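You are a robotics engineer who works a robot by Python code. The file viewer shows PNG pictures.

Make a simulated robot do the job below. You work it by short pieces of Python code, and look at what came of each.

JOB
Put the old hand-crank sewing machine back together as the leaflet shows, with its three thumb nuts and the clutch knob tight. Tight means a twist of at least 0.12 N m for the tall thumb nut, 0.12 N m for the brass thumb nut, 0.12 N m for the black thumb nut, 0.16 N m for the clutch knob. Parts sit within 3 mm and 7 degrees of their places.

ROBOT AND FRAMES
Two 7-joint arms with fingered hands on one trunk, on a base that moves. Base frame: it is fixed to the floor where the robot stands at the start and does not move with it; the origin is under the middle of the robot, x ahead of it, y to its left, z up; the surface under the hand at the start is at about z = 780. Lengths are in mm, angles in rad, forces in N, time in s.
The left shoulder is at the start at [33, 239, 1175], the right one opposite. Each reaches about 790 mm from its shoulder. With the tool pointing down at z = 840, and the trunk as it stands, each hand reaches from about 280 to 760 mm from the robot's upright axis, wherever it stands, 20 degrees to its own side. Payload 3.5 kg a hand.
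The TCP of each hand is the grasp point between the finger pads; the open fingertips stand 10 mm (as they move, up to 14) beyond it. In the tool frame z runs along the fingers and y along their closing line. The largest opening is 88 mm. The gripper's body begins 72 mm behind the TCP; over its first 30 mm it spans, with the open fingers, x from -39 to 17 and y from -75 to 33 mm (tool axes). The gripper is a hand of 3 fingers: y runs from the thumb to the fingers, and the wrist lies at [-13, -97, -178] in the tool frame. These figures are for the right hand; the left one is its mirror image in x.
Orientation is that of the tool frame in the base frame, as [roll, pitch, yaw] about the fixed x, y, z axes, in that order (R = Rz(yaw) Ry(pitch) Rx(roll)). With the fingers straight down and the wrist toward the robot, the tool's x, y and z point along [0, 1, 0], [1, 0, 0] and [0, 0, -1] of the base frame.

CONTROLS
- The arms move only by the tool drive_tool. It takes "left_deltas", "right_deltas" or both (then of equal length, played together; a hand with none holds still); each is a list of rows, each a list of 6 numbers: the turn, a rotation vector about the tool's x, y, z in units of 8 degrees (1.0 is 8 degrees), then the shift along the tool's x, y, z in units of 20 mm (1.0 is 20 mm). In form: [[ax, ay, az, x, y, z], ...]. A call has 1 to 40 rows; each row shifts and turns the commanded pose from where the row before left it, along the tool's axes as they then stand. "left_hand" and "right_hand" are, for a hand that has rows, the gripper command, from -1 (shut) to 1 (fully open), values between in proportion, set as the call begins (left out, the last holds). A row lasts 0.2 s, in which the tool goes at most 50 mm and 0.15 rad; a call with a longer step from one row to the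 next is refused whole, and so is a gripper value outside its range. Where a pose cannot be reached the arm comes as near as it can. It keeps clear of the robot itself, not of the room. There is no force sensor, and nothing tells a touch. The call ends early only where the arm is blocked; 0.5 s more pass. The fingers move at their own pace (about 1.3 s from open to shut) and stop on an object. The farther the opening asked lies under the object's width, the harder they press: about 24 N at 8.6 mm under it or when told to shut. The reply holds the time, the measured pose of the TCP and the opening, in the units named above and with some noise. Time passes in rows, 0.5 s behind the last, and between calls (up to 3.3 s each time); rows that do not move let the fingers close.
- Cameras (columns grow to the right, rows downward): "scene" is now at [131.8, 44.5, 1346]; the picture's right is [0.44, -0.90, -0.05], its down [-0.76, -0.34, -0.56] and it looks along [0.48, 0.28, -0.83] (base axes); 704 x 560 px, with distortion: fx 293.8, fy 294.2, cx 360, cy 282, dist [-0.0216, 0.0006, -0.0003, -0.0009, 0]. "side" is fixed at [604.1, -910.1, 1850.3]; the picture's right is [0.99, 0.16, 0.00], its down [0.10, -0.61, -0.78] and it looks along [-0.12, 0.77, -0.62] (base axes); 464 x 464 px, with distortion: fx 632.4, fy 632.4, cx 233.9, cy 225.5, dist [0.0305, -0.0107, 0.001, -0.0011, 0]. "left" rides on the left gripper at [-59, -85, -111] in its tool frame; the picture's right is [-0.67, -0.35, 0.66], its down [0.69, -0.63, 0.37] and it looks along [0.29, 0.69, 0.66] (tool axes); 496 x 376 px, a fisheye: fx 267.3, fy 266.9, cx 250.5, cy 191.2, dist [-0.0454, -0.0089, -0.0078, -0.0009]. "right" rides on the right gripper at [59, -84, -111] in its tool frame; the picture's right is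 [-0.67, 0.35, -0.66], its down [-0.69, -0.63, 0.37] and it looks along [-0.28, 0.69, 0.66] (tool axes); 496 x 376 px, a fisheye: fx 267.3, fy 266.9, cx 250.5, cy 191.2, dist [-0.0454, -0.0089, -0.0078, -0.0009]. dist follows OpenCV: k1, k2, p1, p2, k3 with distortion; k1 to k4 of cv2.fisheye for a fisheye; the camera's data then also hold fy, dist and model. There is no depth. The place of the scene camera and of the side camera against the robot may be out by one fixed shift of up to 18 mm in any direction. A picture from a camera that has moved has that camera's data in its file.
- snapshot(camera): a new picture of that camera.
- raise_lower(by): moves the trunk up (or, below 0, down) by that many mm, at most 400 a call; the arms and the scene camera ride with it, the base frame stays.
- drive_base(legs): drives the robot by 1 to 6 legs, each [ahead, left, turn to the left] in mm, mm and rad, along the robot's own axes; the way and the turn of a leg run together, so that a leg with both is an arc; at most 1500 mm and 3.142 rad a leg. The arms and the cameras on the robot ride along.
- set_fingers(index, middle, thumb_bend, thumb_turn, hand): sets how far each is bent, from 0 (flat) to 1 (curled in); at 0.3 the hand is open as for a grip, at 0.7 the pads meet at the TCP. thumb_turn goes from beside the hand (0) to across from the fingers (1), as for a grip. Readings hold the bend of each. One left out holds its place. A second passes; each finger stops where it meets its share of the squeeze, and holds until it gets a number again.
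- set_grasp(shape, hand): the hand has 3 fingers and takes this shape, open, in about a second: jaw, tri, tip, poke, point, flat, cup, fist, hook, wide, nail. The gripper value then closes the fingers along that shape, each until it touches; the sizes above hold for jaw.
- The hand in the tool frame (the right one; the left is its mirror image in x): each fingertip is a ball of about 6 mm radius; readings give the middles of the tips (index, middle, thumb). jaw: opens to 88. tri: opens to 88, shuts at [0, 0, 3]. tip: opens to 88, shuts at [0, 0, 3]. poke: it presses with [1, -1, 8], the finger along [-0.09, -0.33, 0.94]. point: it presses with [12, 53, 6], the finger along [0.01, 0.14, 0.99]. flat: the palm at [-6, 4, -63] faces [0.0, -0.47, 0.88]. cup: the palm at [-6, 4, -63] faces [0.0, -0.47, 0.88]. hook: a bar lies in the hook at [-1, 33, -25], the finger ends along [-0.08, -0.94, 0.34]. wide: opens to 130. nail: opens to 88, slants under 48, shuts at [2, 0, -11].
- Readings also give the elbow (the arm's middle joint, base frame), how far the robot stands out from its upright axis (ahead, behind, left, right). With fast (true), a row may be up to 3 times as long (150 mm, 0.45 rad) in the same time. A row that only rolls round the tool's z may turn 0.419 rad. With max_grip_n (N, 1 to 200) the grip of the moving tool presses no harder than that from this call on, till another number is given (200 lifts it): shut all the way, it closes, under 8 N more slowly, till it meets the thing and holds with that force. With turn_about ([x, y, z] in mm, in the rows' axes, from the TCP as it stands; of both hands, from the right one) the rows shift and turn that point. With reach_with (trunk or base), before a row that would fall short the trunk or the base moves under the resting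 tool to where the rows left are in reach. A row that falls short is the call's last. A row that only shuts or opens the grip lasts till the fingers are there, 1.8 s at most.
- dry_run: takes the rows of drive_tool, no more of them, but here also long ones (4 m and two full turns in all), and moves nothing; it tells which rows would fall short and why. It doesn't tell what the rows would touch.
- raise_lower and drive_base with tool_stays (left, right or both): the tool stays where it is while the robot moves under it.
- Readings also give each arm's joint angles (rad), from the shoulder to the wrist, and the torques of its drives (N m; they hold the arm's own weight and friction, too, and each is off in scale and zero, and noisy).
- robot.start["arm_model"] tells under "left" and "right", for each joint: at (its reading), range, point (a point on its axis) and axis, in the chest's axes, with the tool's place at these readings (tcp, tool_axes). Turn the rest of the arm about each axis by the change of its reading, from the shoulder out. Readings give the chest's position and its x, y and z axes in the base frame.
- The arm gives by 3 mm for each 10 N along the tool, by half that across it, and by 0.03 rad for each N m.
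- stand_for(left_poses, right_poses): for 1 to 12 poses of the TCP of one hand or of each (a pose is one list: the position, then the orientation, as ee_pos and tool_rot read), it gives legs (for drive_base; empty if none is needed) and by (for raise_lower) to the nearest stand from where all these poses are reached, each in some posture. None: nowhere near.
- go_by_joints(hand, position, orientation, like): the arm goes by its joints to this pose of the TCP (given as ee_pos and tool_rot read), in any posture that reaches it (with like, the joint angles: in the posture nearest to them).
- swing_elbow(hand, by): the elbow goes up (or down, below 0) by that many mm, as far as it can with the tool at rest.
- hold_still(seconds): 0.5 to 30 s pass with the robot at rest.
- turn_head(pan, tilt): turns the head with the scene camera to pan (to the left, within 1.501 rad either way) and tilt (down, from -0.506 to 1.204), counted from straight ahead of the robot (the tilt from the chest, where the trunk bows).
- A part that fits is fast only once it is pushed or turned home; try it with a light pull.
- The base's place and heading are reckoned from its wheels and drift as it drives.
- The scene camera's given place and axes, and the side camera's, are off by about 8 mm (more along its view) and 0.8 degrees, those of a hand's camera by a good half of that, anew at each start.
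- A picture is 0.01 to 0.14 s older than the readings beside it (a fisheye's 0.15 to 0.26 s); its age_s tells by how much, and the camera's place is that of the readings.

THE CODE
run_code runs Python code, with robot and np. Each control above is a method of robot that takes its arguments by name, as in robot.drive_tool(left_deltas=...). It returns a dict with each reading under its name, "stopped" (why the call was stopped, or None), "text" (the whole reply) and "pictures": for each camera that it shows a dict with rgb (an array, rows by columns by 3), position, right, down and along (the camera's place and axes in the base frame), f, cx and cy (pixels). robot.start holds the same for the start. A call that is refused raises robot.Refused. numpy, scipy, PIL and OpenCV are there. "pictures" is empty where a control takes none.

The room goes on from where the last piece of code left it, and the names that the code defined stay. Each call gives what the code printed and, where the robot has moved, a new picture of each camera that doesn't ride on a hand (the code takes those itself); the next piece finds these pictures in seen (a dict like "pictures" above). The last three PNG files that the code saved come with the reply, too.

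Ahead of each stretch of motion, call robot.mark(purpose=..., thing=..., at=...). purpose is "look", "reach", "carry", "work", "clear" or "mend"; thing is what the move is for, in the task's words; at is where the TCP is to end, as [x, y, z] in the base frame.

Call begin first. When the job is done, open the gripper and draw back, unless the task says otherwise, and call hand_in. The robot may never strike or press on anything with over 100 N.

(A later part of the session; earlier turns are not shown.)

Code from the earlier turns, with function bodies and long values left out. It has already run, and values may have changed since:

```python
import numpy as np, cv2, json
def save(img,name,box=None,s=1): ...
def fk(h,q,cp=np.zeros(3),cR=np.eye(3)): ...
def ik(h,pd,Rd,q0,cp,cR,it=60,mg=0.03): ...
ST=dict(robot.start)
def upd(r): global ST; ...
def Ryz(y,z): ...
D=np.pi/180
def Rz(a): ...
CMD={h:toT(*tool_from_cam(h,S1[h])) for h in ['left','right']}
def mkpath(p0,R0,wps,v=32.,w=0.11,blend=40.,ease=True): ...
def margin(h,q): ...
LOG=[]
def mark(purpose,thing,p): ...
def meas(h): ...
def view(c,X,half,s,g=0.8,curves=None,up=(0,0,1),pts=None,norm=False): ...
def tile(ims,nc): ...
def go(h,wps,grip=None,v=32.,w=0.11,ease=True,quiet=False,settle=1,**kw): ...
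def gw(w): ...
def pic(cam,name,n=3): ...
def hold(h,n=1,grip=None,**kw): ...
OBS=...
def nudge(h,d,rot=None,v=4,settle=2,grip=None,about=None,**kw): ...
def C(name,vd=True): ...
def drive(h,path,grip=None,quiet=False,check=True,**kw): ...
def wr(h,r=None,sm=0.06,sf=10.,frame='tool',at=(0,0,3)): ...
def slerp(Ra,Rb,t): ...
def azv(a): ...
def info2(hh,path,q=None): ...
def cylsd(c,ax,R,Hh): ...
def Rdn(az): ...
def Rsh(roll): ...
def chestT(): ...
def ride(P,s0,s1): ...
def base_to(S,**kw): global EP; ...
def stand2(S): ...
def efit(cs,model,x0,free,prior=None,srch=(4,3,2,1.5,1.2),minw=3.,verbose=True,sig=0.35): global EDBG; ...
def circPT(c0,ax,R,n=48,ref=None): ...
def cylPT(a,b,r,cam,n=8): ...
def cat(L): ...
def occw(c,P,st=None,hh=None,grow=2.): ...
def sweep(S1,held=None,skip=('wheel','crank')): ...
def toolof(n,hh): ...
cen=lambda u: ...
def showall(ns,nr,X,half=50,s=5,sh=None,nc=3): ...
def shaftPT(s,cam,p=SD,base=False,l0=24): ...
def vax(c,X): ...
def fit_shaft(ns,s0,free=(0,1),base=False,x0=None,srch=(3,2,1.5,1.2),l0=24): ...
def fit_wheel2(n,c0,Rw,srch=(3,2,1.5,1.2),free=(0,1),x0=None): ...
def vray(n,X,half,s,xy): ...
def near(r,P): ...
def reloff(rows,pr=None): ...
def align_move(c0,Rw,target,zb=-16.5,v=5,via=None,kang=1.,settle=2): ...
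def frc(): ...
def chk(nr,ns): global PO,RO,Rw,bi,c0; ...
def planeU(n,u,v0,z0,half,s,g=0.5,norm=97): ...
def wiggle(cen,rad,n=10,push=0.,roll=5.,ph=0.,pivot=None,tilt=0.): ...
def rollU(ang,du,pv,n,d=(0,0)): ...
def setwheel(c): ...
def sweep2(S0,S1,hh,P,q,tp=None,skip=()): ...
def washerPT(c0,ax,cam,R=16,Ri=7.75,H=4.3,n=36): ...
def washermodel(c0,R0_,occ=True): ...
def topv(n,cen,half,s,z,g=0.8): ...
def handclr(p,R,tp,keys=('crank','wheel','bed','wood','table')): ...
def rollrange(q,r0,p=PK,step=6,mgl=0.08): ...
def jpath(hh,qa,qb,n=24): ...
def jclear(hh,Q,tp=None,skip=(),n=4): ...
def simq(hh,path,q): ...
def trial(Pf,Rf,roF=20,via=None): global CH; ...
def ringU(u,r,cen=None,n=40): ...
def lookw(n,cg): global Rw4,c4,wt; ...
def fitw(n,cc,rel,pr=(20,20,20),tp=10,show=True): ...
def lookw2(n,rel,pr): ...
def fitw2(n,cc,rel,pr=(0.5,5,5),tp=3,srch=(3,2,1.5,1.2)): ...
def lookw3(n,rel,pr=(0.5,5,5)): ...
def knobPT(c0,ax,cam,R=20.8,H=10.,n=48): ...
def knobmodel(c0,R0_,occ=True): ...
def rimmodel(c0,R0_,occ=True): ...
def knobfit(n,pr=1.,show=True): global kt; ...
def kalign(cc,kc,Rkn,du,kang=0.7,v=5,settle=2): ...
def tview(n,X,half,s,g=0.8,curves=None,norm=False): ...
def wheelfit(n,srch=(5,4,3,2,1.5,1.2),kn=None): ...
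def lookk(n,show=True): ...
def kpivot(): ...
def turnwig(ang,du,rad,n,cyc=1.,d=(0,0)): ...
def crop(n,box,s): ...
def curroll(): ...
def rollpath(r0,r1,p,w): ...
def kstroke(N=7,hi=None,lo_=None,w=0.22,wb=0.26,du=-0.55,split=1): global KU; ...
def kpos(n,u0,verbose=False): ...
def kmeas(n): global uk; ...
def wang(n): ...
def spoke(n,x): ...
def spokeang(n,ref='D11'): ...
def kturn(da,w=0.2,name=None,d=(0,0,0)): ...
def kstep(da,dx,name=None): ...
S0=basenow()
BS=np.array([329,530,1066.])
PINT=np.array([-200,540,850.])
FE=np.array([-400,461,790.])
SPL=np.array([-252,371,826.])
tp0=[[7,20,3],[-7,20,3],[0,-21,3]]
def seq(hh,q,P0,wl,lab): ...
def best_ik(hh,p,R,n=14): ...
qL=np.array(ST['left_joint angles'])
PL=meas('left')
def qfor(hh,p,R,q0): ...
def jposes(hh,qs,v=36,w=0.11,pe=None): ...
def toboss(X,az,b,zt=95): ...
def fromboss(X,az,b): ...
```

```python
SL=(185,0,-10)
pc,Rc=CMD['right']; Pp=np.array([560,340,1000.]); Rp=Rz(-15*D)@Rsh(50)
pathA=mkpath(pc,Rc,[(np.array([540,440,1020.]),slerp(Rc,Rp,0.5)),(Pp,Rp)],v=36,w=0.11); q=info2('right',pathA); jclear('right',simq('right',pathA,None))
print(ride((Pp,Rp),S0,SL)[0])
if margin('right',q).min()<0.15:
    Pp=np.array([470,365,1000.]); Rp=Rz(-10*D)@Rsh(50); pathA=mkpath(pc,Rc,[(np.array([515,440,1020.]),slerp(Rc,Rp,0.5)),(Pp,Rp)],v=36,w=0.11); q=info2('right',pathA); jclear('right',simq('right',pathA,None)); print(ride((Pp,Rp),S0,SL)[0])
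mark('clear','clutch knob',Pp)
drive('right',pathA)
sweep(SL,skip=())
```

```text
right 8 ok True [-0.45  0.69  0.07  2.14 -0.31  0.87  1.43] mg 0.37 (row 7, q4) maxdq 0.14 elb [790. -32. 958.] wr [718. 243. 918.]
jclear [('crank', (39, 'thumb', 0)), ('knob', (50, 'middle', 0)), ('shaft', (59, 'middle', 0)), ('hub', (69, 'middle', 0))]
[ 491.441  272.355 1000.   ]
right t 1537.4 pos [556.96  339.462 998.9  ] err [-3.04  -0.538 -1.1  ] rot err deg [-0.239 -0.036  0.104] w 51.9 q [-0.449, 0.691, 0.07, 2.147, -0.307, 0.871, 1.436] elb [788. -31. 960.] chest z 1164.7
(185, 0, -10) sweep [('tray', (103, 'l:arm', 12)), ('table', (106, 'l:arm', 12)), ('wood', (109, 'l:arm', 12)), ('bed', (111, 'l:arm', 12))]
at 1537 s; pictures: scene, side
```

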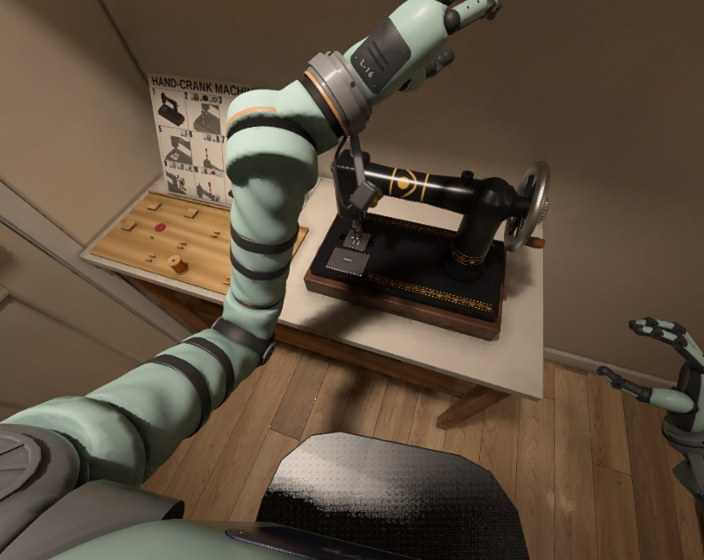

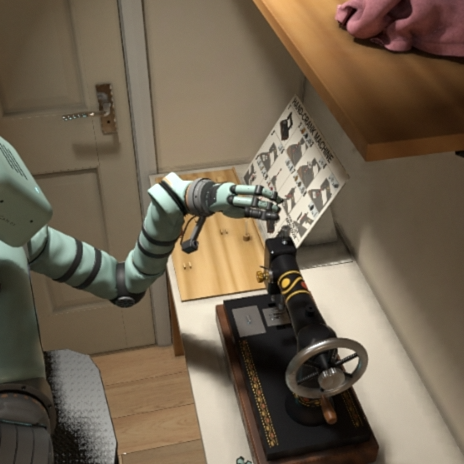

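```python
mark('reach','spool pin',PINT)
base_to(SL); h='left'
pic('scene','S85',5); pic('left','L380',3); pic('right','R258',3)
save(tile([view('S85',PINT-[0,0,25],45,5,pts=[PINT]),view('S85',BS,45,5,pts=[BS]),view('L380',BS,45,5,pts=[BS]),view('R258',BS,45,5,pts=[BS]),view('S85',FE,45,5,pts=[FE]),view('S85',SPL,45,5,pts=[SPL])],3),'a.png')
```

```text
leg 9.8 167.3 -0.311
base [189.8   2.9 -10.3] None
at 1539 s; pictures: scene, side, a.png
```

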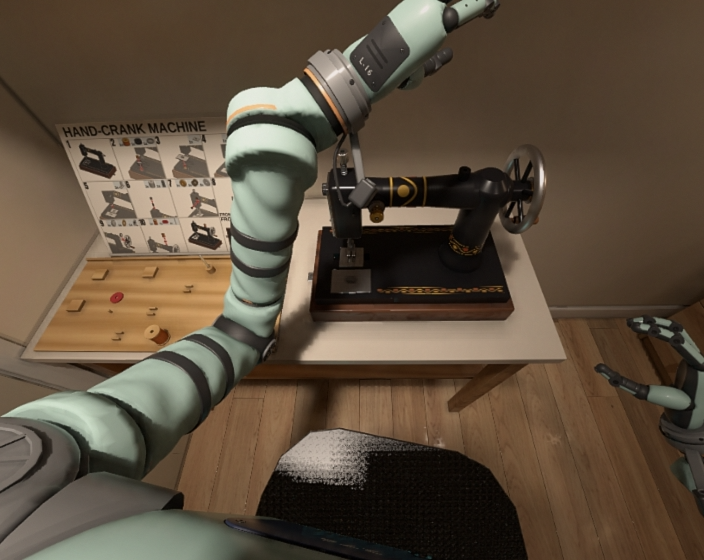

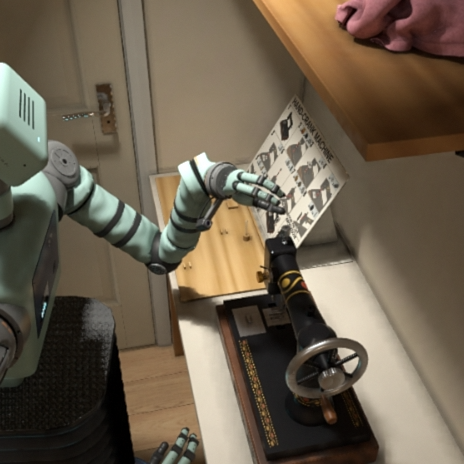

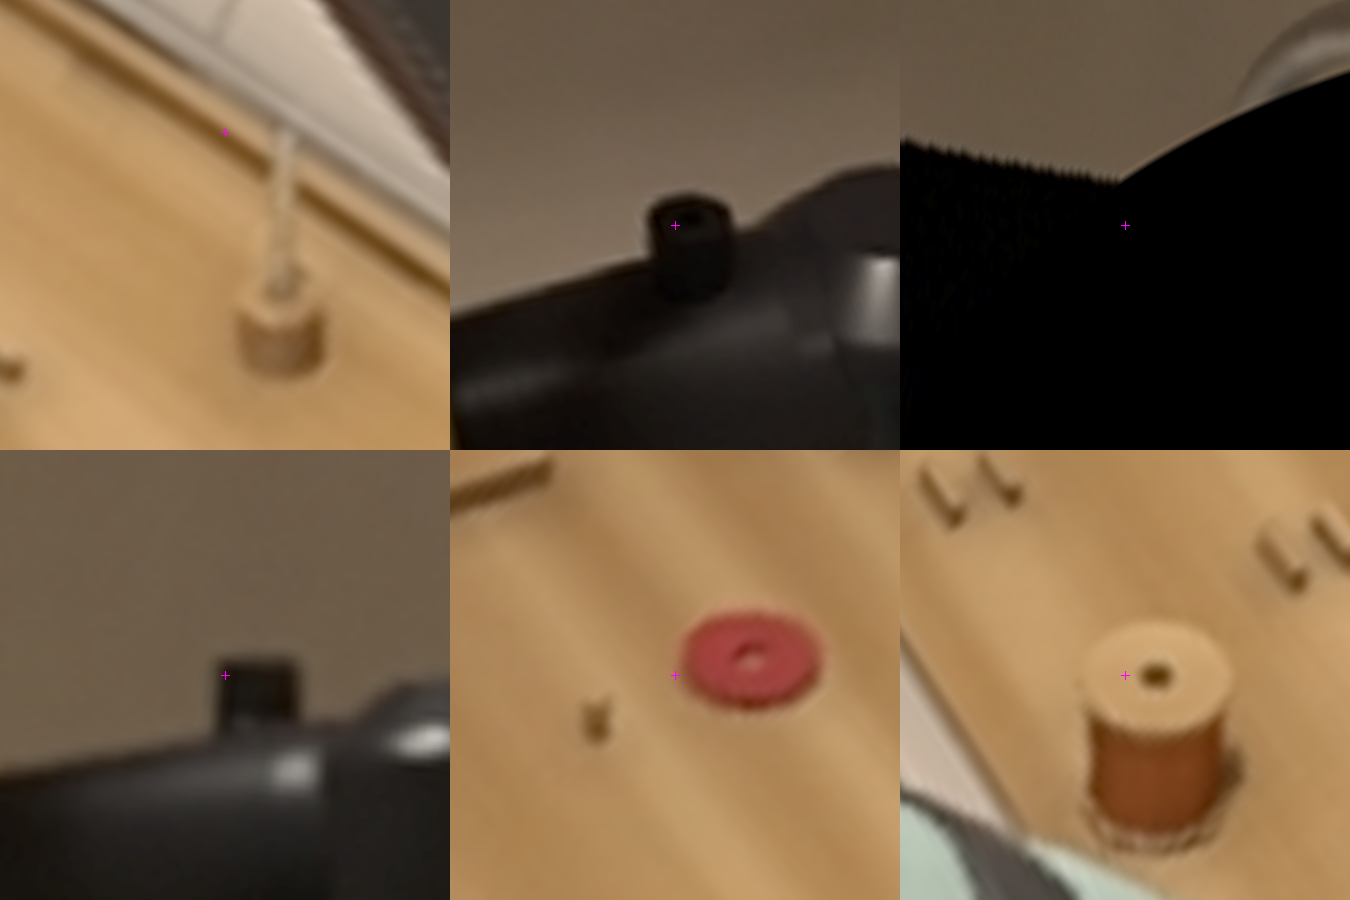

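```python
c=C('S85')
def vpt(n,X,half,s,xy,z):
    o,d=vray(n,X,(half,half),s,xy); return o+d*(z-o[2])/d[2]
PH=vpt('S85',PINT-[0,0,25],45,5,(282,297),803.); FE2=vpt('S85',FE,45,5,(302,207),792.5); SP2=vpt('S85',SPL,45,5,(256,225),826.); print(PH,FE2,SP2)
PINT=np.r_[PH[:2]+[-3,2],850.]
r=upd(robot.set_grasp(shape='tri',hand='left'))
pc,Rc=CMD['left']; RP=Rdn(85)
path=mkpath(pc,Rc,[(np.array([170,560,1200.]),slerp(Rc,RP,0.3)),(np.array([0,575,1080.]),slerp(Rc,RP,0.7)),(PINT+[12,-5,85],RP),(PINT+[0,0,32],RP)],v=36,w=0.11)
info2('left',path); jclear('left',simq('left',path,None),tp=tp0,skip=('spin',))
drive('left',path+[path[-1]]*2,grip=gw(30),max_grip_n=200)
pic('left','L381',4); print(ST['left_fingertips'])
save(view('L381',PINT-[0,0,15],(45,55),7,pts=[PINT]),'a.png')
```

```text
[-192.91   549.404  803.   ] [-395.024  475.815  792.5  ] [-249.172  376.517  826.   ]
left 22 ok True [ 0.34  0.49  0.55  1.78  1.13 -1.91  0.41] mg 0.27 (row 8, q4) maxdq 0.10 elb [-167.  214.  914.] wr [-217.  456. 1060.]
jclear [('leaflet', (47, 'index', 21)), ('tallnut', (55, 'thumb', 7)), ('topstud', (66, 'thumb', 7)), ('plate', (77, 'thumb', 9))]
left t 1545.0 pos [-197.874  552.141  880.6  ] err [-1.964  0.737 -1.4  ] rot err deg [ 0.124 -0.298  0.199] w 30.1 q [0.283, 0.6, 0.456, 1.787, 1.183, -1.812, 0.483] elb [-200.  204.  926.] chest z 1164.9
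[[-6.9, 21.3, 3.4], [7.3, 21.5, 3.6], [-0.1, -21.6, 2.7]]
at 1545 s; pictures: scene, side, a.png
```

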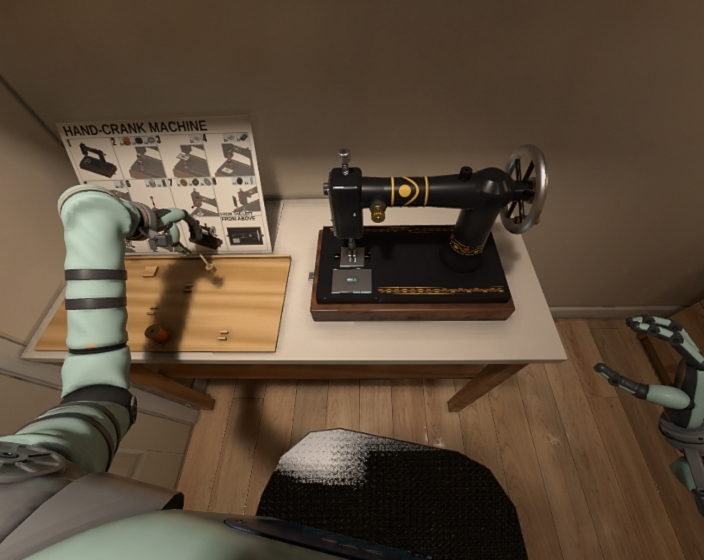

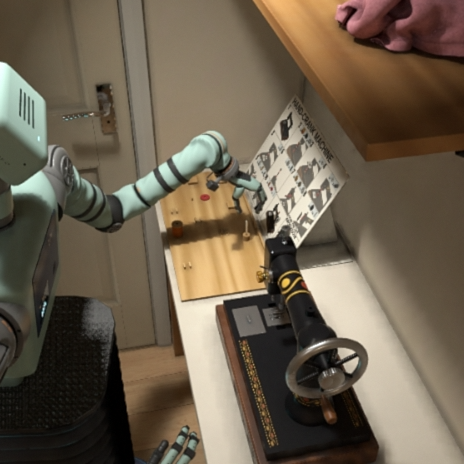

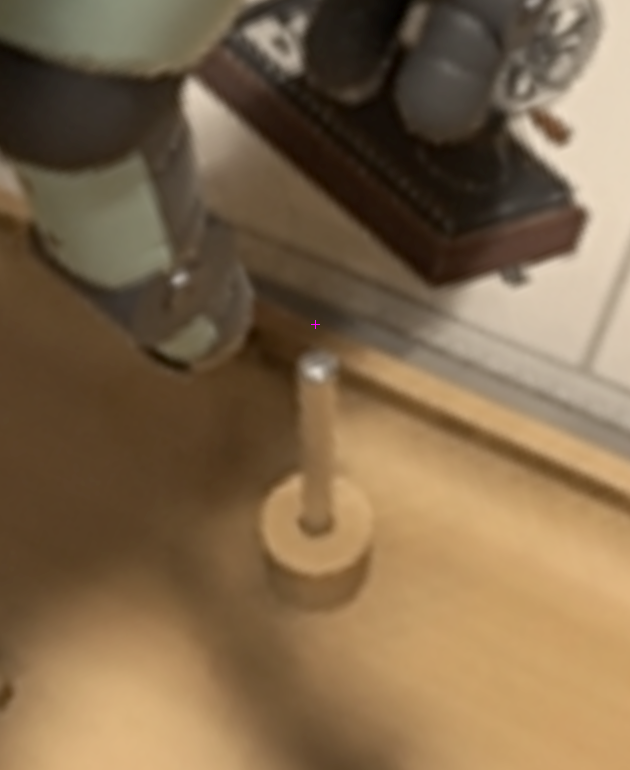

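```python
def vpt2(n,X,half,s,xy,z):
    o,d=vray(n,X,half,s,xy); return o+d*(z-o[2])/d[2]
X_=PINT-[0,0,15]; hc=vpt2('L381',X_,(45,55),7,(317,522),802.5); print(hc)
def holdm(x,c,k):
    c0=np.r_[hc[:2]+x[:2],0]; d=c['position']-c0; d[2]=0; d/=np.linalg.norm(d)
    P,T,er=circPT(c0+[0,0,787.5+x[3]],[0,0,1.],x[2],40,ref=d); k=er@d>-0.8; L=[(P[k],T[k])]
    P,T,er=circPT(c0+[0,0,787.5],[0,0,1.],x[2],40,ref=d); k=er@d>0.3; L.append((P[k],T[k]))
    L.append(cylPT(c0+[0,0,812],c0+[x[5],x[6],840],x[4],c['position'],10)); return cat(L)
x=efit([C('L381')],holdm,[0,0,9.,15,2.3,0,0],range(7),prior=[5,5,2,3,1,1,1],srch=(3,2,1.5,1.2)); HC=hc[:2]+x[:2]; print(HC)
o,d=vray('L381',X_,(45,55),7,(318,366)); t=((HC-o[:2])@d[:2])/(d[:2]@d[:2]); print('top',o+d*t)
o2,d2=vray('S85',np.array([-200,540,825.]),(45,45),5,(286,133)); t2=((PH[:2]-o2[:2])@d2[:2])/(d2[:2]@d2[:2]); print('scene top',o2+d2*t2)
save(view('L381',X_,(45,55),7,curves=[holdm(x,C('L381'),0)[0]]),'a.png'); print(toolof('L381','left')[0])
L=[(l[2]['left_width'],l[2]['left_fingertips']) for l in LOG if l[0]=='left' and isinstance(l[2],dict) and 'left_fingertips' in l[2] and l[2]['left_width']<9 and abs(abs(l[2]['left_fingertips'][0][0])-abs(l[2]['left_fingertips'][1][0]))<2 and l[2]['left_fingertips'][0][2]>0]
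print(len(L),L[::max(1,len(L)//8)])
```

```text
[-193.151  546.936  802.5  ]
fit [-0.01 -0.28  9.01 15.48  2.34  0.07  0.02] sd [0.14 0.24 0.12 0.55 0.11 0.52 0.89] n 68 / 68 med 0.08
[-193.165  546.659]
top [-192.973  546.76   848.014]
scene top [-192.679  549.621  848.269]
[-198.181  552.321  879.897]
47 [(7.7, [[-6.7, 8.2, 3.1], [6.5, 7.6, 3.0], [-0.5, -11.7, 3.7]]), (1.0, [[-7.6, 6.5, 3.2], [5.9, 6.8, 4.4], [-0.3, -8.2, 3.5]]), (8.6, [[-6.8, 10.9, 3.2], [7.6, 9.8, 2.8], [1.0, -11.9, 2.4]]), (8.9, [[-8.5, 10.6, 4.2], [10.4, 5.3, 1.8], [0.7, -10.3, 2.6]]), (8.3, [[-8.1, 12.8, 3.8], [7.9, 3.8, 0.6], [1.1, -10.1, 1.7]]), (6.0, [[-7.4, 7.9, 4.2], [6.6, 11.0, 3.5], [0.5, -12.3, 3.1]]), (6.2, [[-7.4, 7.9, 4.2], [7.2, 10.2, 3.0], [0.0, -12.0, 3.1]]), (7.1, [[-7.8, 9.8, 3.8], [7.8, 9.8, 4.1], [1.1, -7.9, 2.1]]), (4.4, [[-7.4, 7.7, 4.1], [7.5, 8.2, 3.2], [0.8, -9.4, 1.6]]), (3.1, [[-6.6, 8.3, 2.6], [7.0, 7.5, 3.1], [0.3, -8.5, 3.0]])]
at 1545 s; pictures: a.png
```

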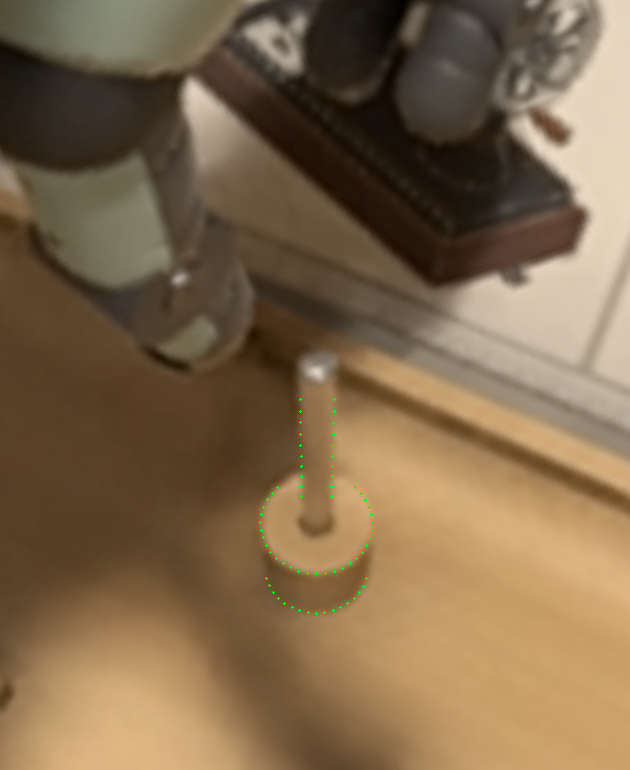

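```python
p,R=toolof('L381','left'); PINT=np.r_[HC,848.3]
pt=PINT-R@np.array([0,2.0,-9.]); pc,Rc=CMD['left']; d=pt-p; print(d)
go('left',[(pc+d+[0,0,24],Rc),(pc+d,Rc)],v=10,grip=gw(14),settle=2)
pic('left','L382',4); print(ST['left_fingertips']); p,R=toolof('L382','left')
hc=np.r_[HC,0]
x=efit([C('L382')],lambda x,c,k:(lambda P,T:(P,T,occw(c,P,grow=1)))(*holdm(x,c,k)),[0,0,9.01,15.48,2.34,0,0],[0,1],srch=(4,3,2,1.5,1.2)); HC2=HC+x[:2]; print(HC2,(np.r_[HC2,848.3]-p)@R)
save(view('L382',PINT-[0,0,25],(40,50),7,curves=[holdm(x,C('L382'),0)[0]]),'a.png')
```

```text
[  4.896  -7.638 -40.602]
left t 1546.9 pos [-193.267  543.051  840.   ] err [-2.253 -0.715 -1.398] rot err deg [ 0.124 -0.298  0.199] w 15.0 q [0.225, 0.525, 0.445, 1.77, 1.087, -1.688, 0.384] elb [-185.  183.  907.] chest z 1165.2
[[-7.6, 13.1, 2.7], [7.9, 14.5, 4.1], [-0.5, -14.0, 3.2]]
fit [-1.11  1.2   9.01 15.48  2.34  0.    0.  ] sd [0.09 0.11] n 57 / 68 med 0.18
[-194.27   547.858] [-0.435  3.322 -9.344]
at 1547 s; pictures: scene, side, a.png
```

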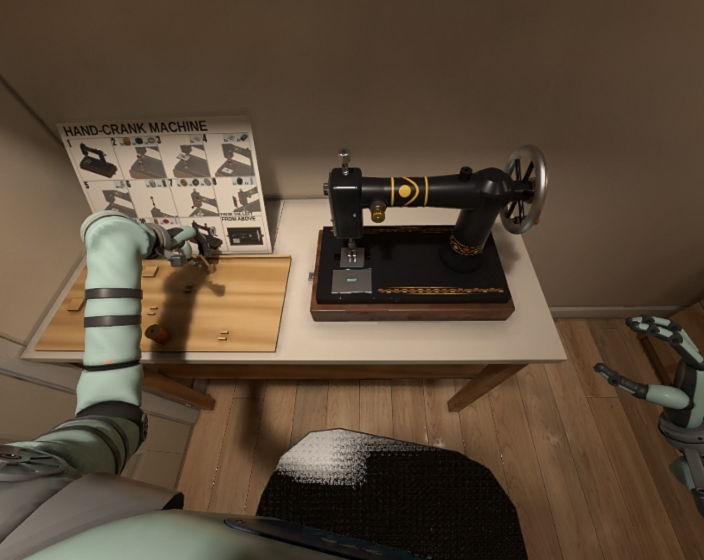

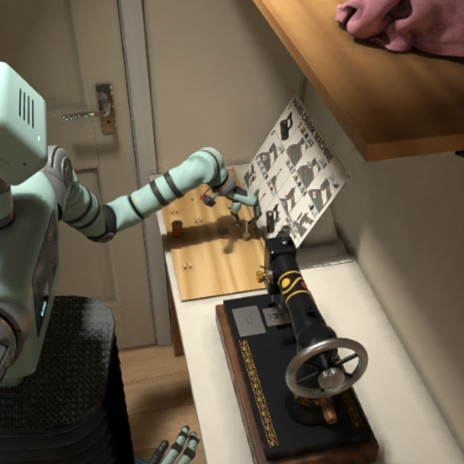

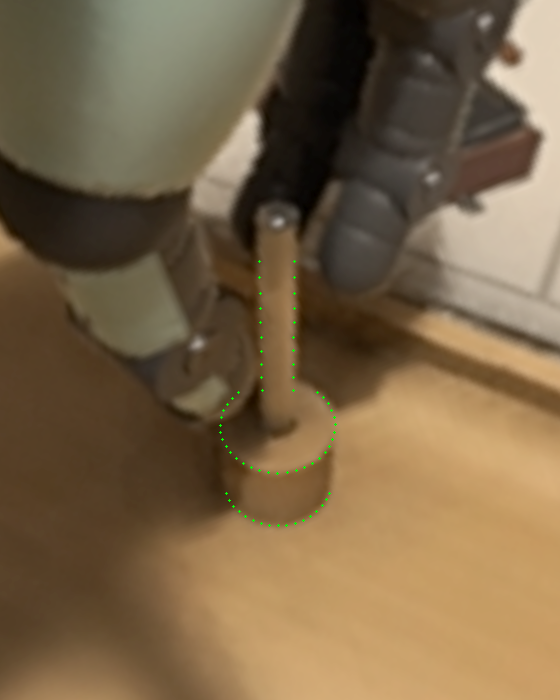

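```python
nudge('left',[-0.3,1.0,0],v=2,settle=0,grip=gw(9))
hold('left',1,grip=-1,max_grip_n=6); hold('left',1); print(ST['left_fingertips'],wr('left',frame='table'))
pic('left','L383',4)
mark('carry','spool pin',BS+[0,0,60])
nudge('left',[0,0,9],v=4,settle=2); print(ST['left_fingertips'],wr('left',frame='table'))
pic('left','L384',4)
def tviewL(n,X,half,s,g=0.8,curves=None,norm=False):
    p,R=toolof(n,'left'); cu=[P@R.T+p for P in (curves or [])]
    return view(n,p+R@np.array(X,float),half,s,g=g,curves=cu,up=-R[:,2],norm=norm)
save(tile([tviewL(n,[0,0,15],(24,36),10,norm=99.7) for n in ['L382','L383','L384']],3),'a.png')
```

```text
left t 1547.6 pos [-194.651  545.917  839.7  ] err [-3.336  1.151 -1.698] rot err deg [ 0.124 -0.298  0.199] w 12.3 q [0.23, 0.529, 0.445, 1.761, 1.087, -1.686, 0.38] elb [-185.  184.  912.] chest z 1165.2
left t 1548.5 pos [-194.592  545.789  839.6  ] err [-3.278  1.023 -1.798] rot err deg [ 0.124 -0.298  0.199] w 0.0 q [0.23, 0.529, 0.445, 1.761, 1.087, -1.686, 0.38] elb [-185.  184.  912.] chest z 1165.2
left t 1549.0 pos [-194.498  545.754  839.6  ] err [-3.184  0.987 -1.798] rot err deg [ 0.124 -0.298  0.199] w 0.0 q [0.23, 0.529, 0.445, 1.761, 1.087, -1.686, 0.38] elb [-185.  184.  912.] chest z 1165.2
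[[-6.6, 4.9, 3.1], [7.3, 3.3, 2.2], [0.1, -3.3, 1.2]] (array([-0.2,  0.5, -0.8]), array([ 0.   ,  0.008, -0.01 ]), 0.057)
left t 1550.2 pos [-193.854  545.192  849.6  ] err [-2.54   0.426 -0.798] rot err deg [ 0.133 -0.184  0.199] w 0.0 q [0.234, 0.541, 0.447, 1.78, 1.108, -1.717, 0.408] elb [-187.  190.  910.] chest z 1165.2
[[-5.9, 4.3, 2.4], [7.1, 1.4, 1.8], [-0.8, -1.3, 0.2]] (array([-0.1,  0.3, -0.4]), array([-0.007,  0.017,  0.009]), 0.057)
at 1550 s; pictures: scene, side, a.png
```

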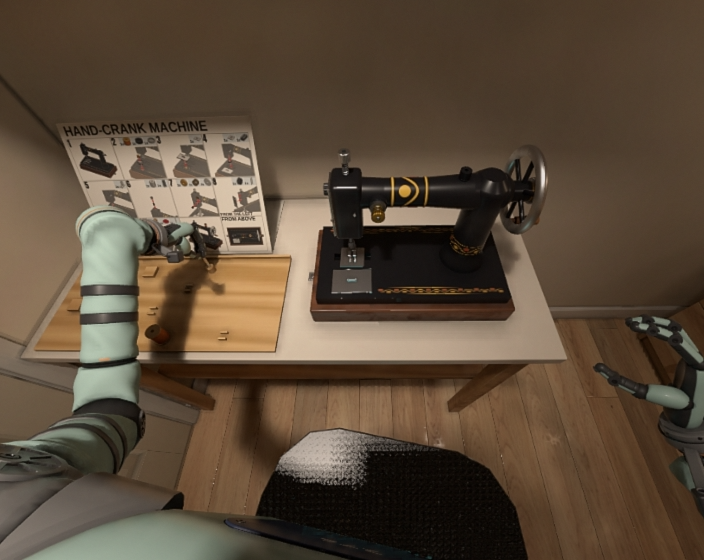

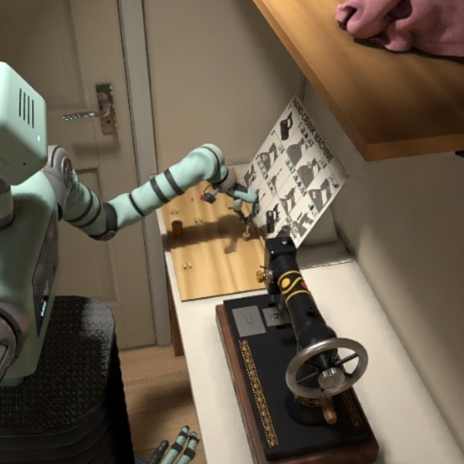

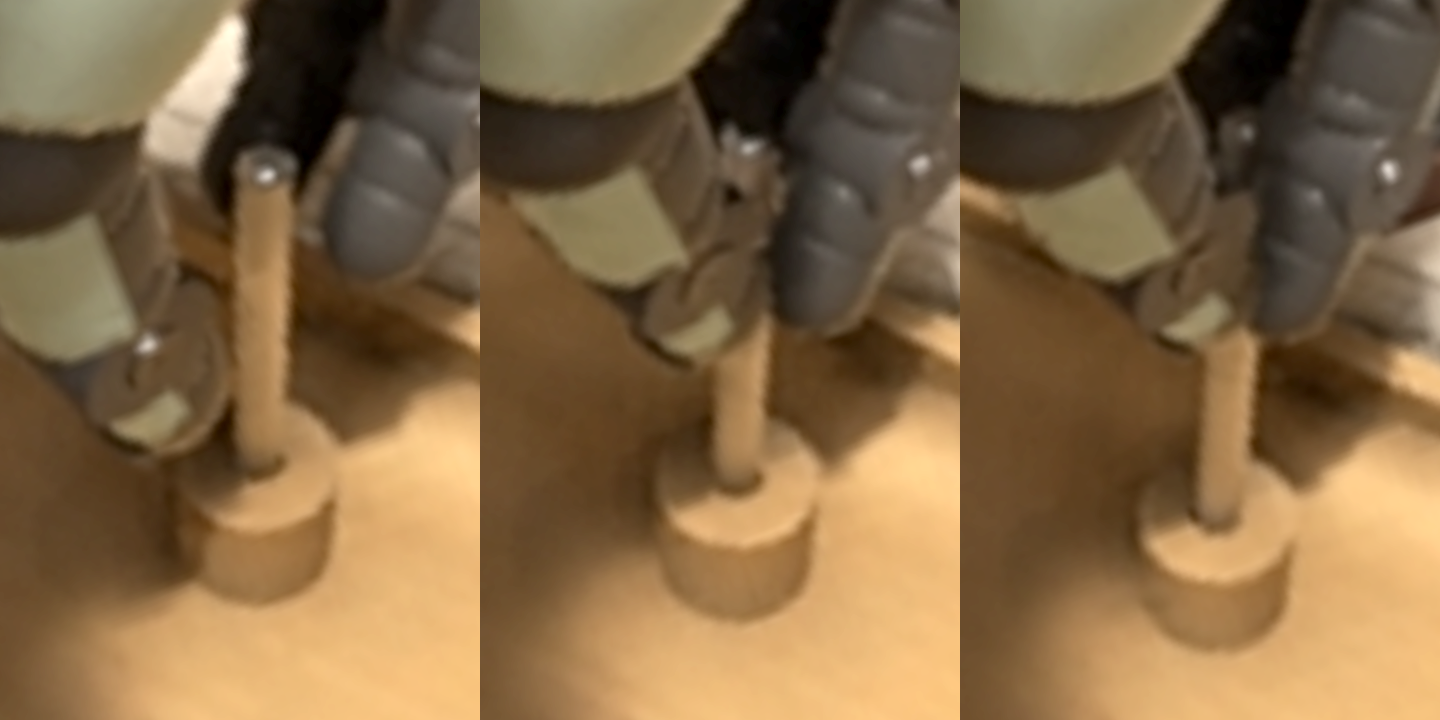

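```python
mark('mend','spool pin',CMD['left'][0]-[0,0,8])
nudge('left',[0,0,-8],v=4,settle=0)
hold('left',2,grip=gw(30),max_grip_n=200)
pic('left','L385',3); save(view('L385',PINT-[0,0,25],(40,50),6),'a.png')
def Rside(az,tilt):
    z=azv(az)*np.sin(tilt*D)+np.array([0,0,-np.cos(tilt*D)]); return Ryz(azv(az+90),z)
pc,Rc=CMD['left']; G=PINT-[0,0,15]
for a1,a2 in [(15,20),(35,35),(55,45),(75,55)]:
    R1=Rside(a1,72); R2=Rside(a2,72); print('==',a1,a2,R1[:,0].round(2))
    seq('left',np.array(ST['left_joint angles']),(pc,Rc),[('regrip',[(G,R1)]),('place',[(G+[0,0,40],R1),(np.array([-110,520,985.]),R1),(np.array([10,540,1130.]),slerp(R1,R2,0.4)),(np.array([145,550,1190.]),slerp(R1,R2,0.7)),(np.array([280,540,1170.]),R2),(BS+[5,5,60],R2)]),('down',[(BS+[5,5,33],R2)])],'')
```

```text
left t 1551.4 pos [-195.188  544.196  841.6  ] err [-3.873 -0.57  -0.798] rot err deg [ 0.124 -0.298  0.199] w 0.0 q [0.229, 0.532, 0.443, 1.763, 1.091, -1.686, 0.384] elb [-189.  185.  912.] chest z 1165.2
left t 1552.7 pos [-195.551  544.653  841.1  ] err [-4.237 -0.114 -1.298] rot err deg [ 0.124 -0.298  0.199] w 31.2 q [0.229, 0.532, 0.443, 1.761, 1.089, -1.684, 0.382] elb [-189.  185.  912.] chest z 1165.2
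== 15 20 [-0.3  -0.08 -0.95]
   regrip: left 14 ok True [ 0.27  0.4   0.85  1.2   1.92 -1.55  0.36] mg 0.76 (row 0, q4) maxdq 0.07 elb [-158.  183.  898.] wr [-335.  408.  876.]
      jclear [('leaflet', (23, 'middle', 13)), ('casing', (177, 'wrist', 13)), ('wallB', (178, 'middle', 1))]
   place: left 23 ok True [ 0.9   0.14 -0.46  1.99  0.45 -1.58  2.35] mg 0.25 (row 13, q4) maxdq 0.15 elb [ 13. 324. 964.] wr [ 204.  385. 1169.]
      jclear [('leaflet', (27, 'middle', 0)), ('pillar', (69, 'thumb', 22)), ('arm', (70, 'index', 22))]
   down: left 2 ok True [ 0.84  0.17 -0.51  1.98  0.39 -1.5   2.35] mg 0.52 (row 0, q4) maxdq 0.04 elb [  1. 315. 952.] wr [ 204.  385. 1142.]
      jclear [('pillar', (44, 'thumb', 1)), ('arm', (45, 'thumb', 1)), ('wheel', (64, 'thumb', 1))]
== 35 35 [-0.25 -0.18 -0.95]
   regrip: left 15 ok True [ 0.18  0.16  0.89  1.53  1.58 -1.19  0.45] mg 0.56 (row 14, q2) maxdq 0.04 elb [-101.  143.  870.] wr [-279.  368.  876.]
      jclear [('leaflet', (30, 'index', 13)), ('wallB', (178, 'middle', 0)), ('wood', (220, 'camera', 0))]
   place: left 23 ok True [ 0.87 -0.08 -0.48  1.95  0.12 -1.76  2.45] mg 0.10 (row 11, q4) maxdq 0.14 elb [ 70. 291. 953.] wr [ 248.  356. 1169.]
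      jclear [('leaflet', (35, 'index', 0)), ('pillar', (68, 'thumb', 22)), ('wheel', (68, 'thumb', 22))]
   down: left 2 ok True [ 0.81 -0.04 -0.53  1.94  0.08 -1.7   2.48] mg 0.34 (row 0, q2) maxdq 0.03 elb [ 55. 285. 941.] wr [ 248.  356. 1142.]
      jclear [('pillar', (42, 'thumb', 1)), ('arm', (44, 'index', 1)), ('wheel', (59, 'thumb', 1))]
== 55 45 [-0.18 -0.25 -0.95]
   regrip: left 17 ok True [ 0.17 -0.07  0.89  1.75  1.14 -0.85  0.58] mg 0.34 (row 16, q2) maxdq 0.06 elb [-35. 124. 861.] wr [-213.  349.  876.]
      jclear [('leaflet', (32, 'index', 0)), ('wallB', (178, 'middle', 0)), ('wood', (210, 'fore', 16))]
   place: left 23 ok False [ 1.05  0.07 -0.68  1.88  0.29 -2.11  2.96] mg 0.03 (row 9, q4) maxdq 0.70 elb [ 52. 338. 994.] wr [ 280.  344. 1169.]
      jclear [('leaflet', (39, 'index', 0)), ('wheel', (65, 'thumb', 22)), ('pillar', (67, 'thumb', 22))]
   down: left 2 ok True [ 0.99  0.09 -0.73  1.87  0.23 -2.04  2.97] mg 0.03 (row 0, q7) maxdq 0.04 elb [ 43. 331. 980.] wr [ 280.  344. 1142.]
      jclear [('pillar', (41, 'thumb', 1)), ('arm', (44, 'index', 1)), ('wheel', (57, 'thumb', 1))]
== 75 55 [-0.08 -0.3  -0.95]
   regrip: left 19 ok True [ 0.28 -0.31  0.96  1.85  0.58 -0.55  0.77] mg 0.10 (row 18, q2) maxdq 0.07 elb [ 41. 135. 873.] wr [-144.  354.  876.]
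      jclear [('leaflet', (32, 'index', 0)), ('wood', (154, 'fore', 18)), ('bed', (169, 'fore', 18))]
   place: left 23 ok True [ 0.85 -0.37 -0.44  1.75 -0.38 -1.83  2.55] mg 0.03 (row 9, q4) maxdq 0.22 elb [140. 241. 961.] wr [ 314.  338. 1169.]
      jclear [('leaflet', (44, 'index', 0)), ('wheel', (64, 'thumb', 22)), ('pillar', (67, 'thumb', 22))]
   down: left 2 ok True [ 0.79 -0.34 -0.49  1.75 -0.4  -1.79  2.59] mg 0.05 (row 0, q2) maxdq 0.03 elb [128. 235. 948.] wr [ 314.  338. 1142.]
      jclear [('pillar', (41, 'thumb', 1)), ('arm', (43, 'index', 1)), ('wheel', (55, 'thumb', 1))]
at 1553 s; pictures: scene, side, a.png
```

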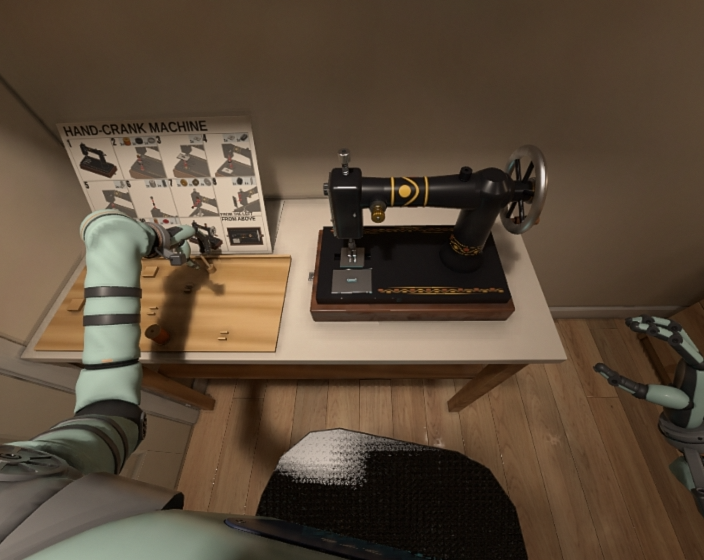

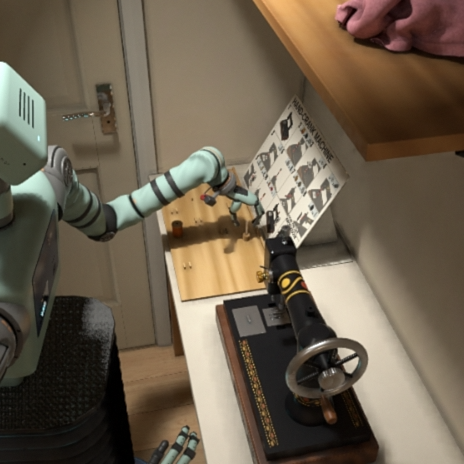

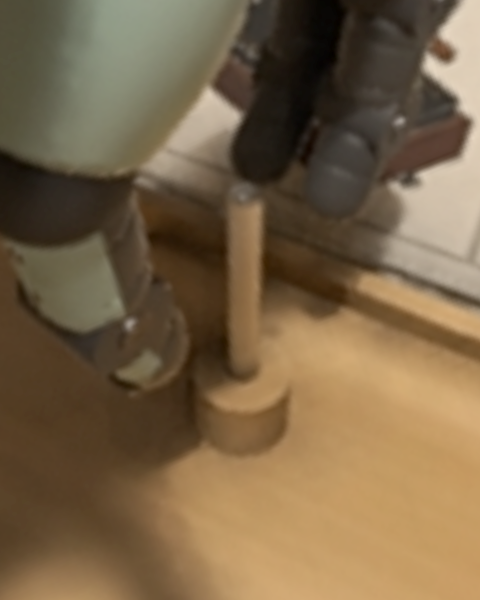

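```python
Zu=np.array([0,0,1.]); OBS['spool']=cylsd(np.array([-250,375,807.]),Zu,17,20); OBS['spin']=cylsd(np.r_[HC,795],Zu,9,8)
R1=Rside(20,66); G=np.r_[0.5*(HC+HC2),848.3-15]
p,R=toolof('L385','left'); off=CMD['left'][0]-p; print(off)
pt=G-R1@np.array([0,0.3,1.5])
pc,Rc=CMD['left']; path=mkpath(pc,Rc,[(pt+off*0.5,R1)],v=10,w=0.11); info2('left',path); jclear('left',simq('left',path,None),skip=(),n=5)
mark('reach','spool pin',pt)
drive('left',path+[path[-1]]*2)
pic('left','L386',4); print(ST['left_fingertips']); p,R=toolof('L386','left')
x=efit([C('L386')],lambda x,c,k:(lambda P,T:(P,T,occw(c,P,grow=1)))(*holdm(x,c,k)),[0,0,9.01,15.48,2.34,0,0],[0,1],srch=(6,4,3,2,1.5,1.2)); HC3=HC+x[:2]; print(HC3,(np.r_[HC3,833.3]-p)@R)
save(view('L386',PINT-[0,0,25],(40,50),7,curves=[holdm(x,C('L386'),0)[0]]),'a.png')
```

```text
[ 3.615 -0.972  3.359]
left 14 ok True [ 0.22  0.34  0.84  1.38  1.74 -1.45  0.43] mg 0.74 (row 13, q2) maxdq 0.06 elb [-147.  167.  888.] wr [-317.  398.  896.]
jclear [('spin', (22, 'middle', 13)), ('leaflet', (24, 'middle', 13)), ('spool', (28, 'fore', 13)), ('tray', (34, 'middle', 13)), ('table', (39, 'middle', 13))]
left t 1556.2 pos [-196.115  547.426  834.2  ] err [-3.02   1.404 -1.39 ] rot err deg [-0.384 -0.21   0.009] w 31.2 q [0.216, 0.349, 0.84, 1.388, 1.745, -1.452, 0.44] elb [-151.  167.  888.] chest z 1165.2
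[[-7.1, 22.0, 4.7], [7.4, 22.0, 3.1], [0.5, -22.3, 1.9]]
fit [ 0.93  1.39  9.01 15.48  2.34  0.    0.  ] sd [0.21 0.32] n 16 / 68 med 0.18
[-192.234  548.049] [-1.043 -0.708  2.528]
at 1556 s; pictures: scene, side, a.png
```

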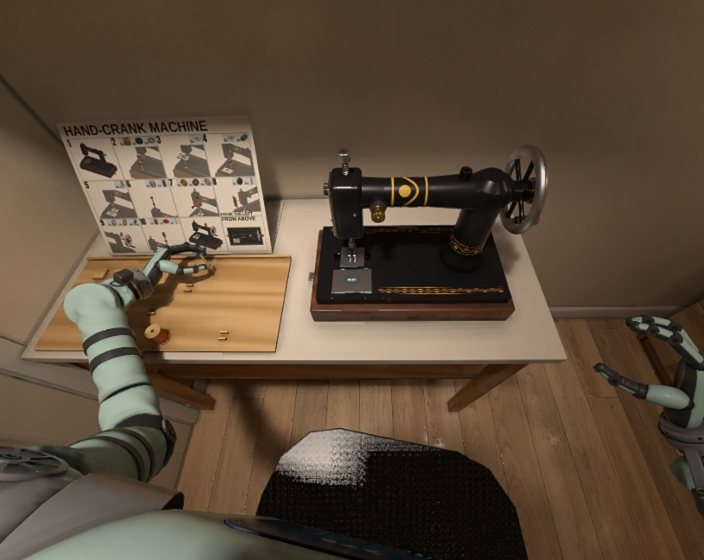

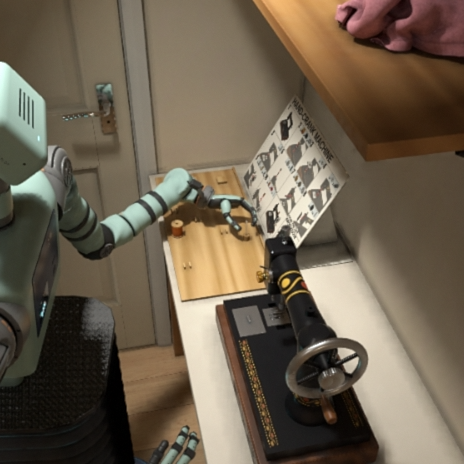

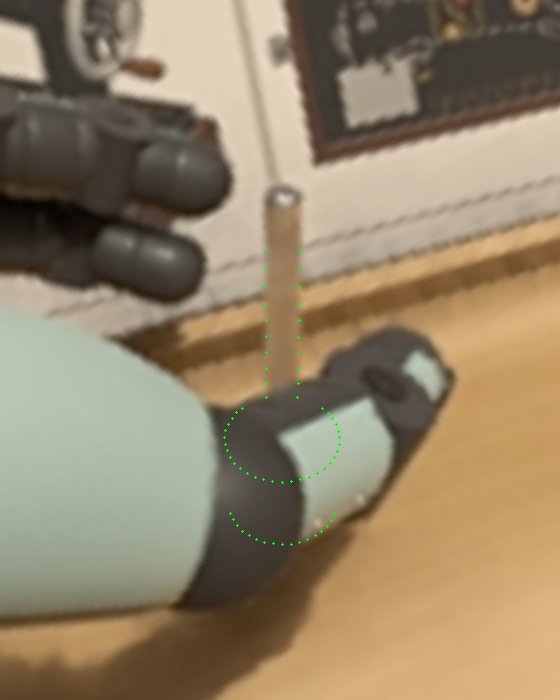

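```python
def pinline(t,z0=1.5,up=15,L=61): 
    d=np.array([np.sin(t*D),0,np.cos(t*D)]); return np.array([0,0,z0])+np.outer(np.arange(-up,L-up+0.1,1.5),d)
cus=[pinline(t) for t in (-55,45,66,85)]
save(tile([tviewL(n,[10,0,10],(60,45),6,curves=cus,norm=99.7) for n in ['L382','L383']],2),'a.png')
```

```text
at 1556 s; pictures: a.png
```

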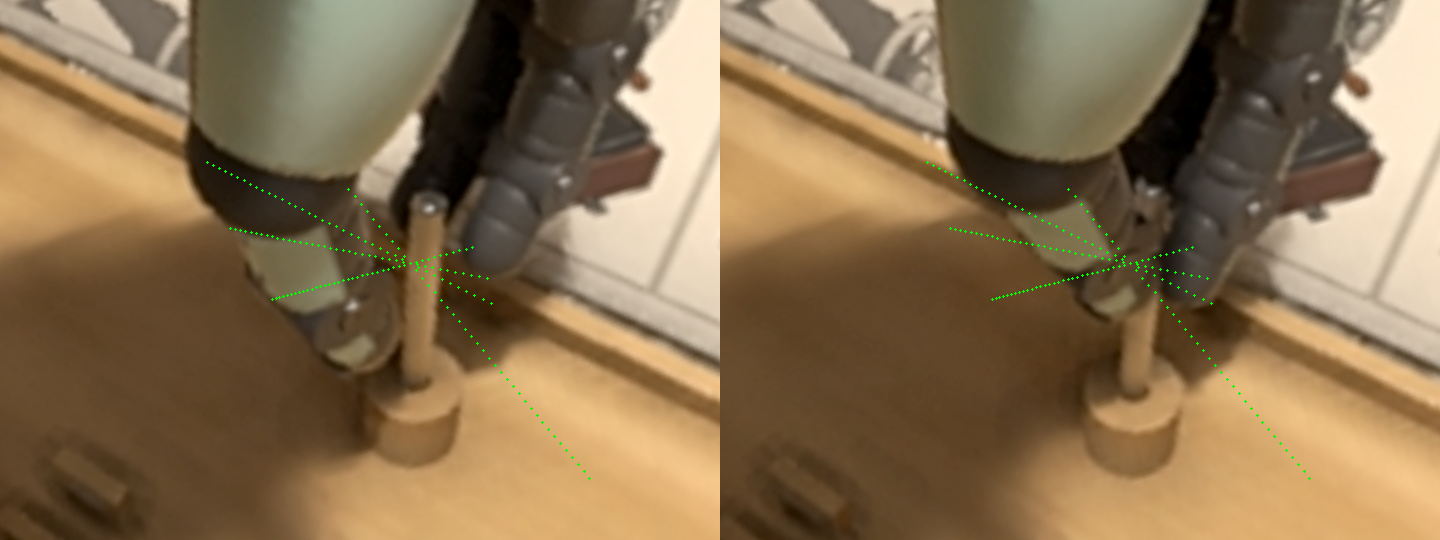

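```python
R1=Rside(20,56); G=np.r_[HC3*0.7+HC2*0.3,848.3-15]
pt=G-R1@np.array([0,-0.3,0.5]); pc,Rc=CMD['left']
go('left',[(pc+pt-p,R1)],v=3,w=0.06,settle=1,grip=gw(12))
pic('left','L387',3); print(ST['left_fingertips'])
hold('left',3,grip=gw(0.5),max_grip_n=5); print(ST['left_fingertips'],wr('left',frame='table'))
pic('left','L388',4)
mark('carry','spool pin',BS+[0,0,60])
nudge('left',[0,0,9],v=4,settle=2); print(ST['left_fingertips'],wr('left',frame='table'))
pic('left','L389',4)
save(tile([view(n,G-[0,0,10],(30,36),8,norm=99.7) for n in ['L387','L388','L389']],3),'a.png')
```

```text
left t 1557.9 pos [-194.511  547.146  834.6  ] err [-3.124  0.767 -1.203] rot err deg [ 0.119 -0.177  0.141] w 14.2 q [0.206, 0.349, 0.799, 1.501, 1.573, -1.45, 0.501] elb [-150.  163.  888.] chest z 1164.7
[[-7.2, 11.4, 2.8], [7.9, 11.0, 3.1], [-0.9, -12.0, 2.1]]
left t 1559.2 pos [-194.733  547.123  834.8  ] err [-3.346  0.743 -1.003] rot err deg [ 0.119 -0.177  0.141] w 0.7 q [0.206, 0.349, 0.801, 1.501, 1.574, -1.452, 0.501] elb [-150.  163.  888.] chest z 1164.7
[[-7.4, 4.3, 2.6], [7.7, 4.7, 4.2], [-0.3, -7.7, 1.7]] (array([ 0.1,  1.6, -1.3]), array([-0.01 ,  0.003,  0.121]), 0.059)
left t 1560.3 pos [-194.628  546.549  842.   ] err [-3.24   0.17  -2.803] rot err deg [ 0.119 -0.177  0.141] w 0.2 q [0.201, 0.36, 0.794, 1.527, 1.58, -1.459, 0.534] elb [-154.  162.  889.] chest z 1164.7
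[[-7.4, 4.3, 2.6], [7.7, 4.7, 4.2], [-0.2, -8.4, 2.0]] (array([-0.4,  0.7, -0.7]), array([-0.014,  0.013,  0.009]), 0.059)
at 1560 s; pictures: scene, side, a.png
```

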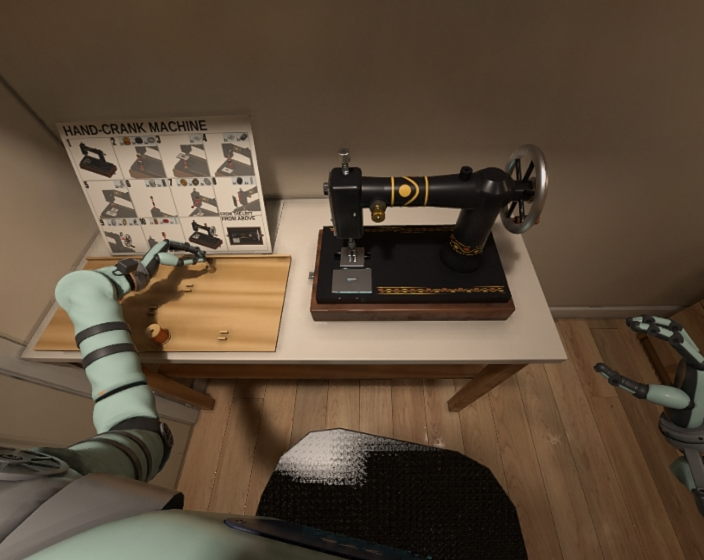

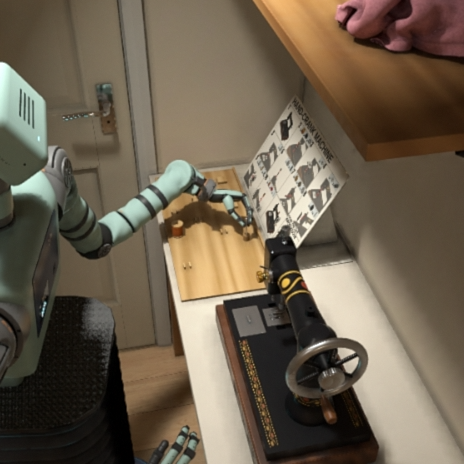

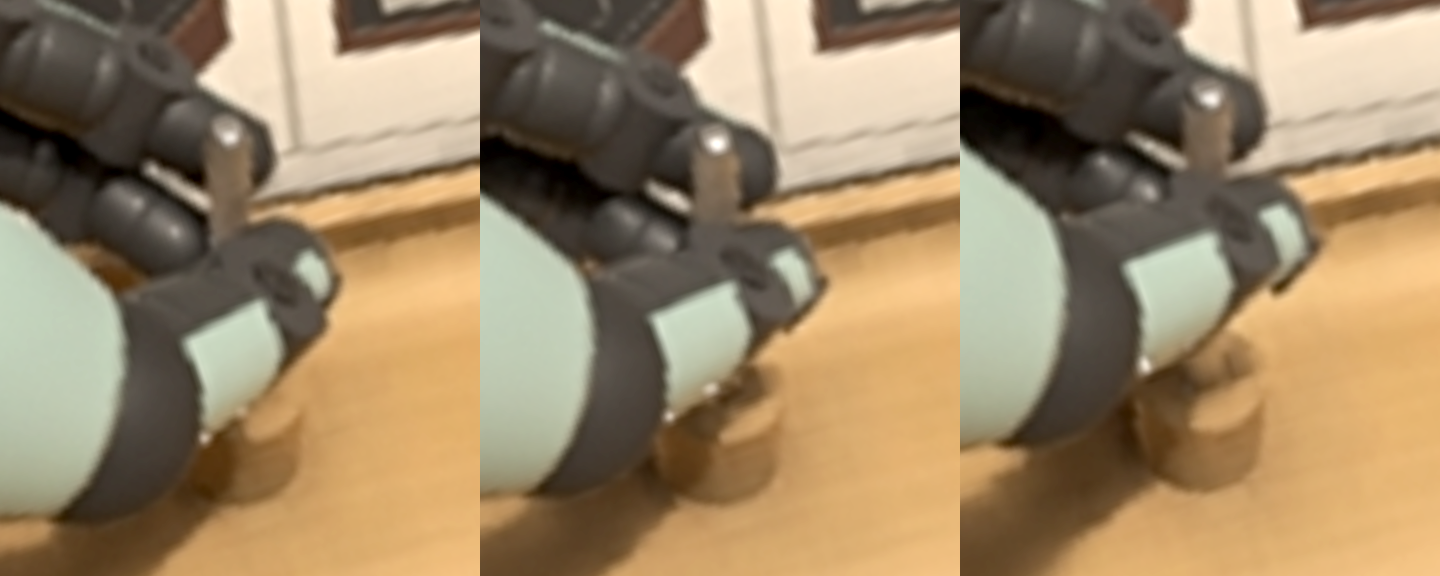

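```python
p,R=CMD['left']
go('left',[(p+[0,0,32],R)],v=8,settle=2); print(ST['left_fingertips'])
pic('left','L390',5); pic('scene','S86',6)
p,R=toolof('L390','left')
save(tile([view('L390',p-[0,0,15],(26,40),10,norm=99.7),view('S86',p-[0,0,15],(26,40),10,norm=99.7)],2),'a.png')
```

```text
left t 1562.0 pos [-195.565  547.754  875.1  ] err [-4.177  1.375 -1.703] rot err deg [ 0.119 -0.177  0.141] w 0.2 q [0.192, 0.408, 0.775, 1.6, 1.595, -1.487, 0.651] elb [-166.  163.  891.] chest z 1164.7
[[-7.4, 4.3, 2.6], [7.8, 4.8, 3.8], [-0.2, -8.4, 2.0]]
at 1562 s; pictures: scene, side, a.png
```

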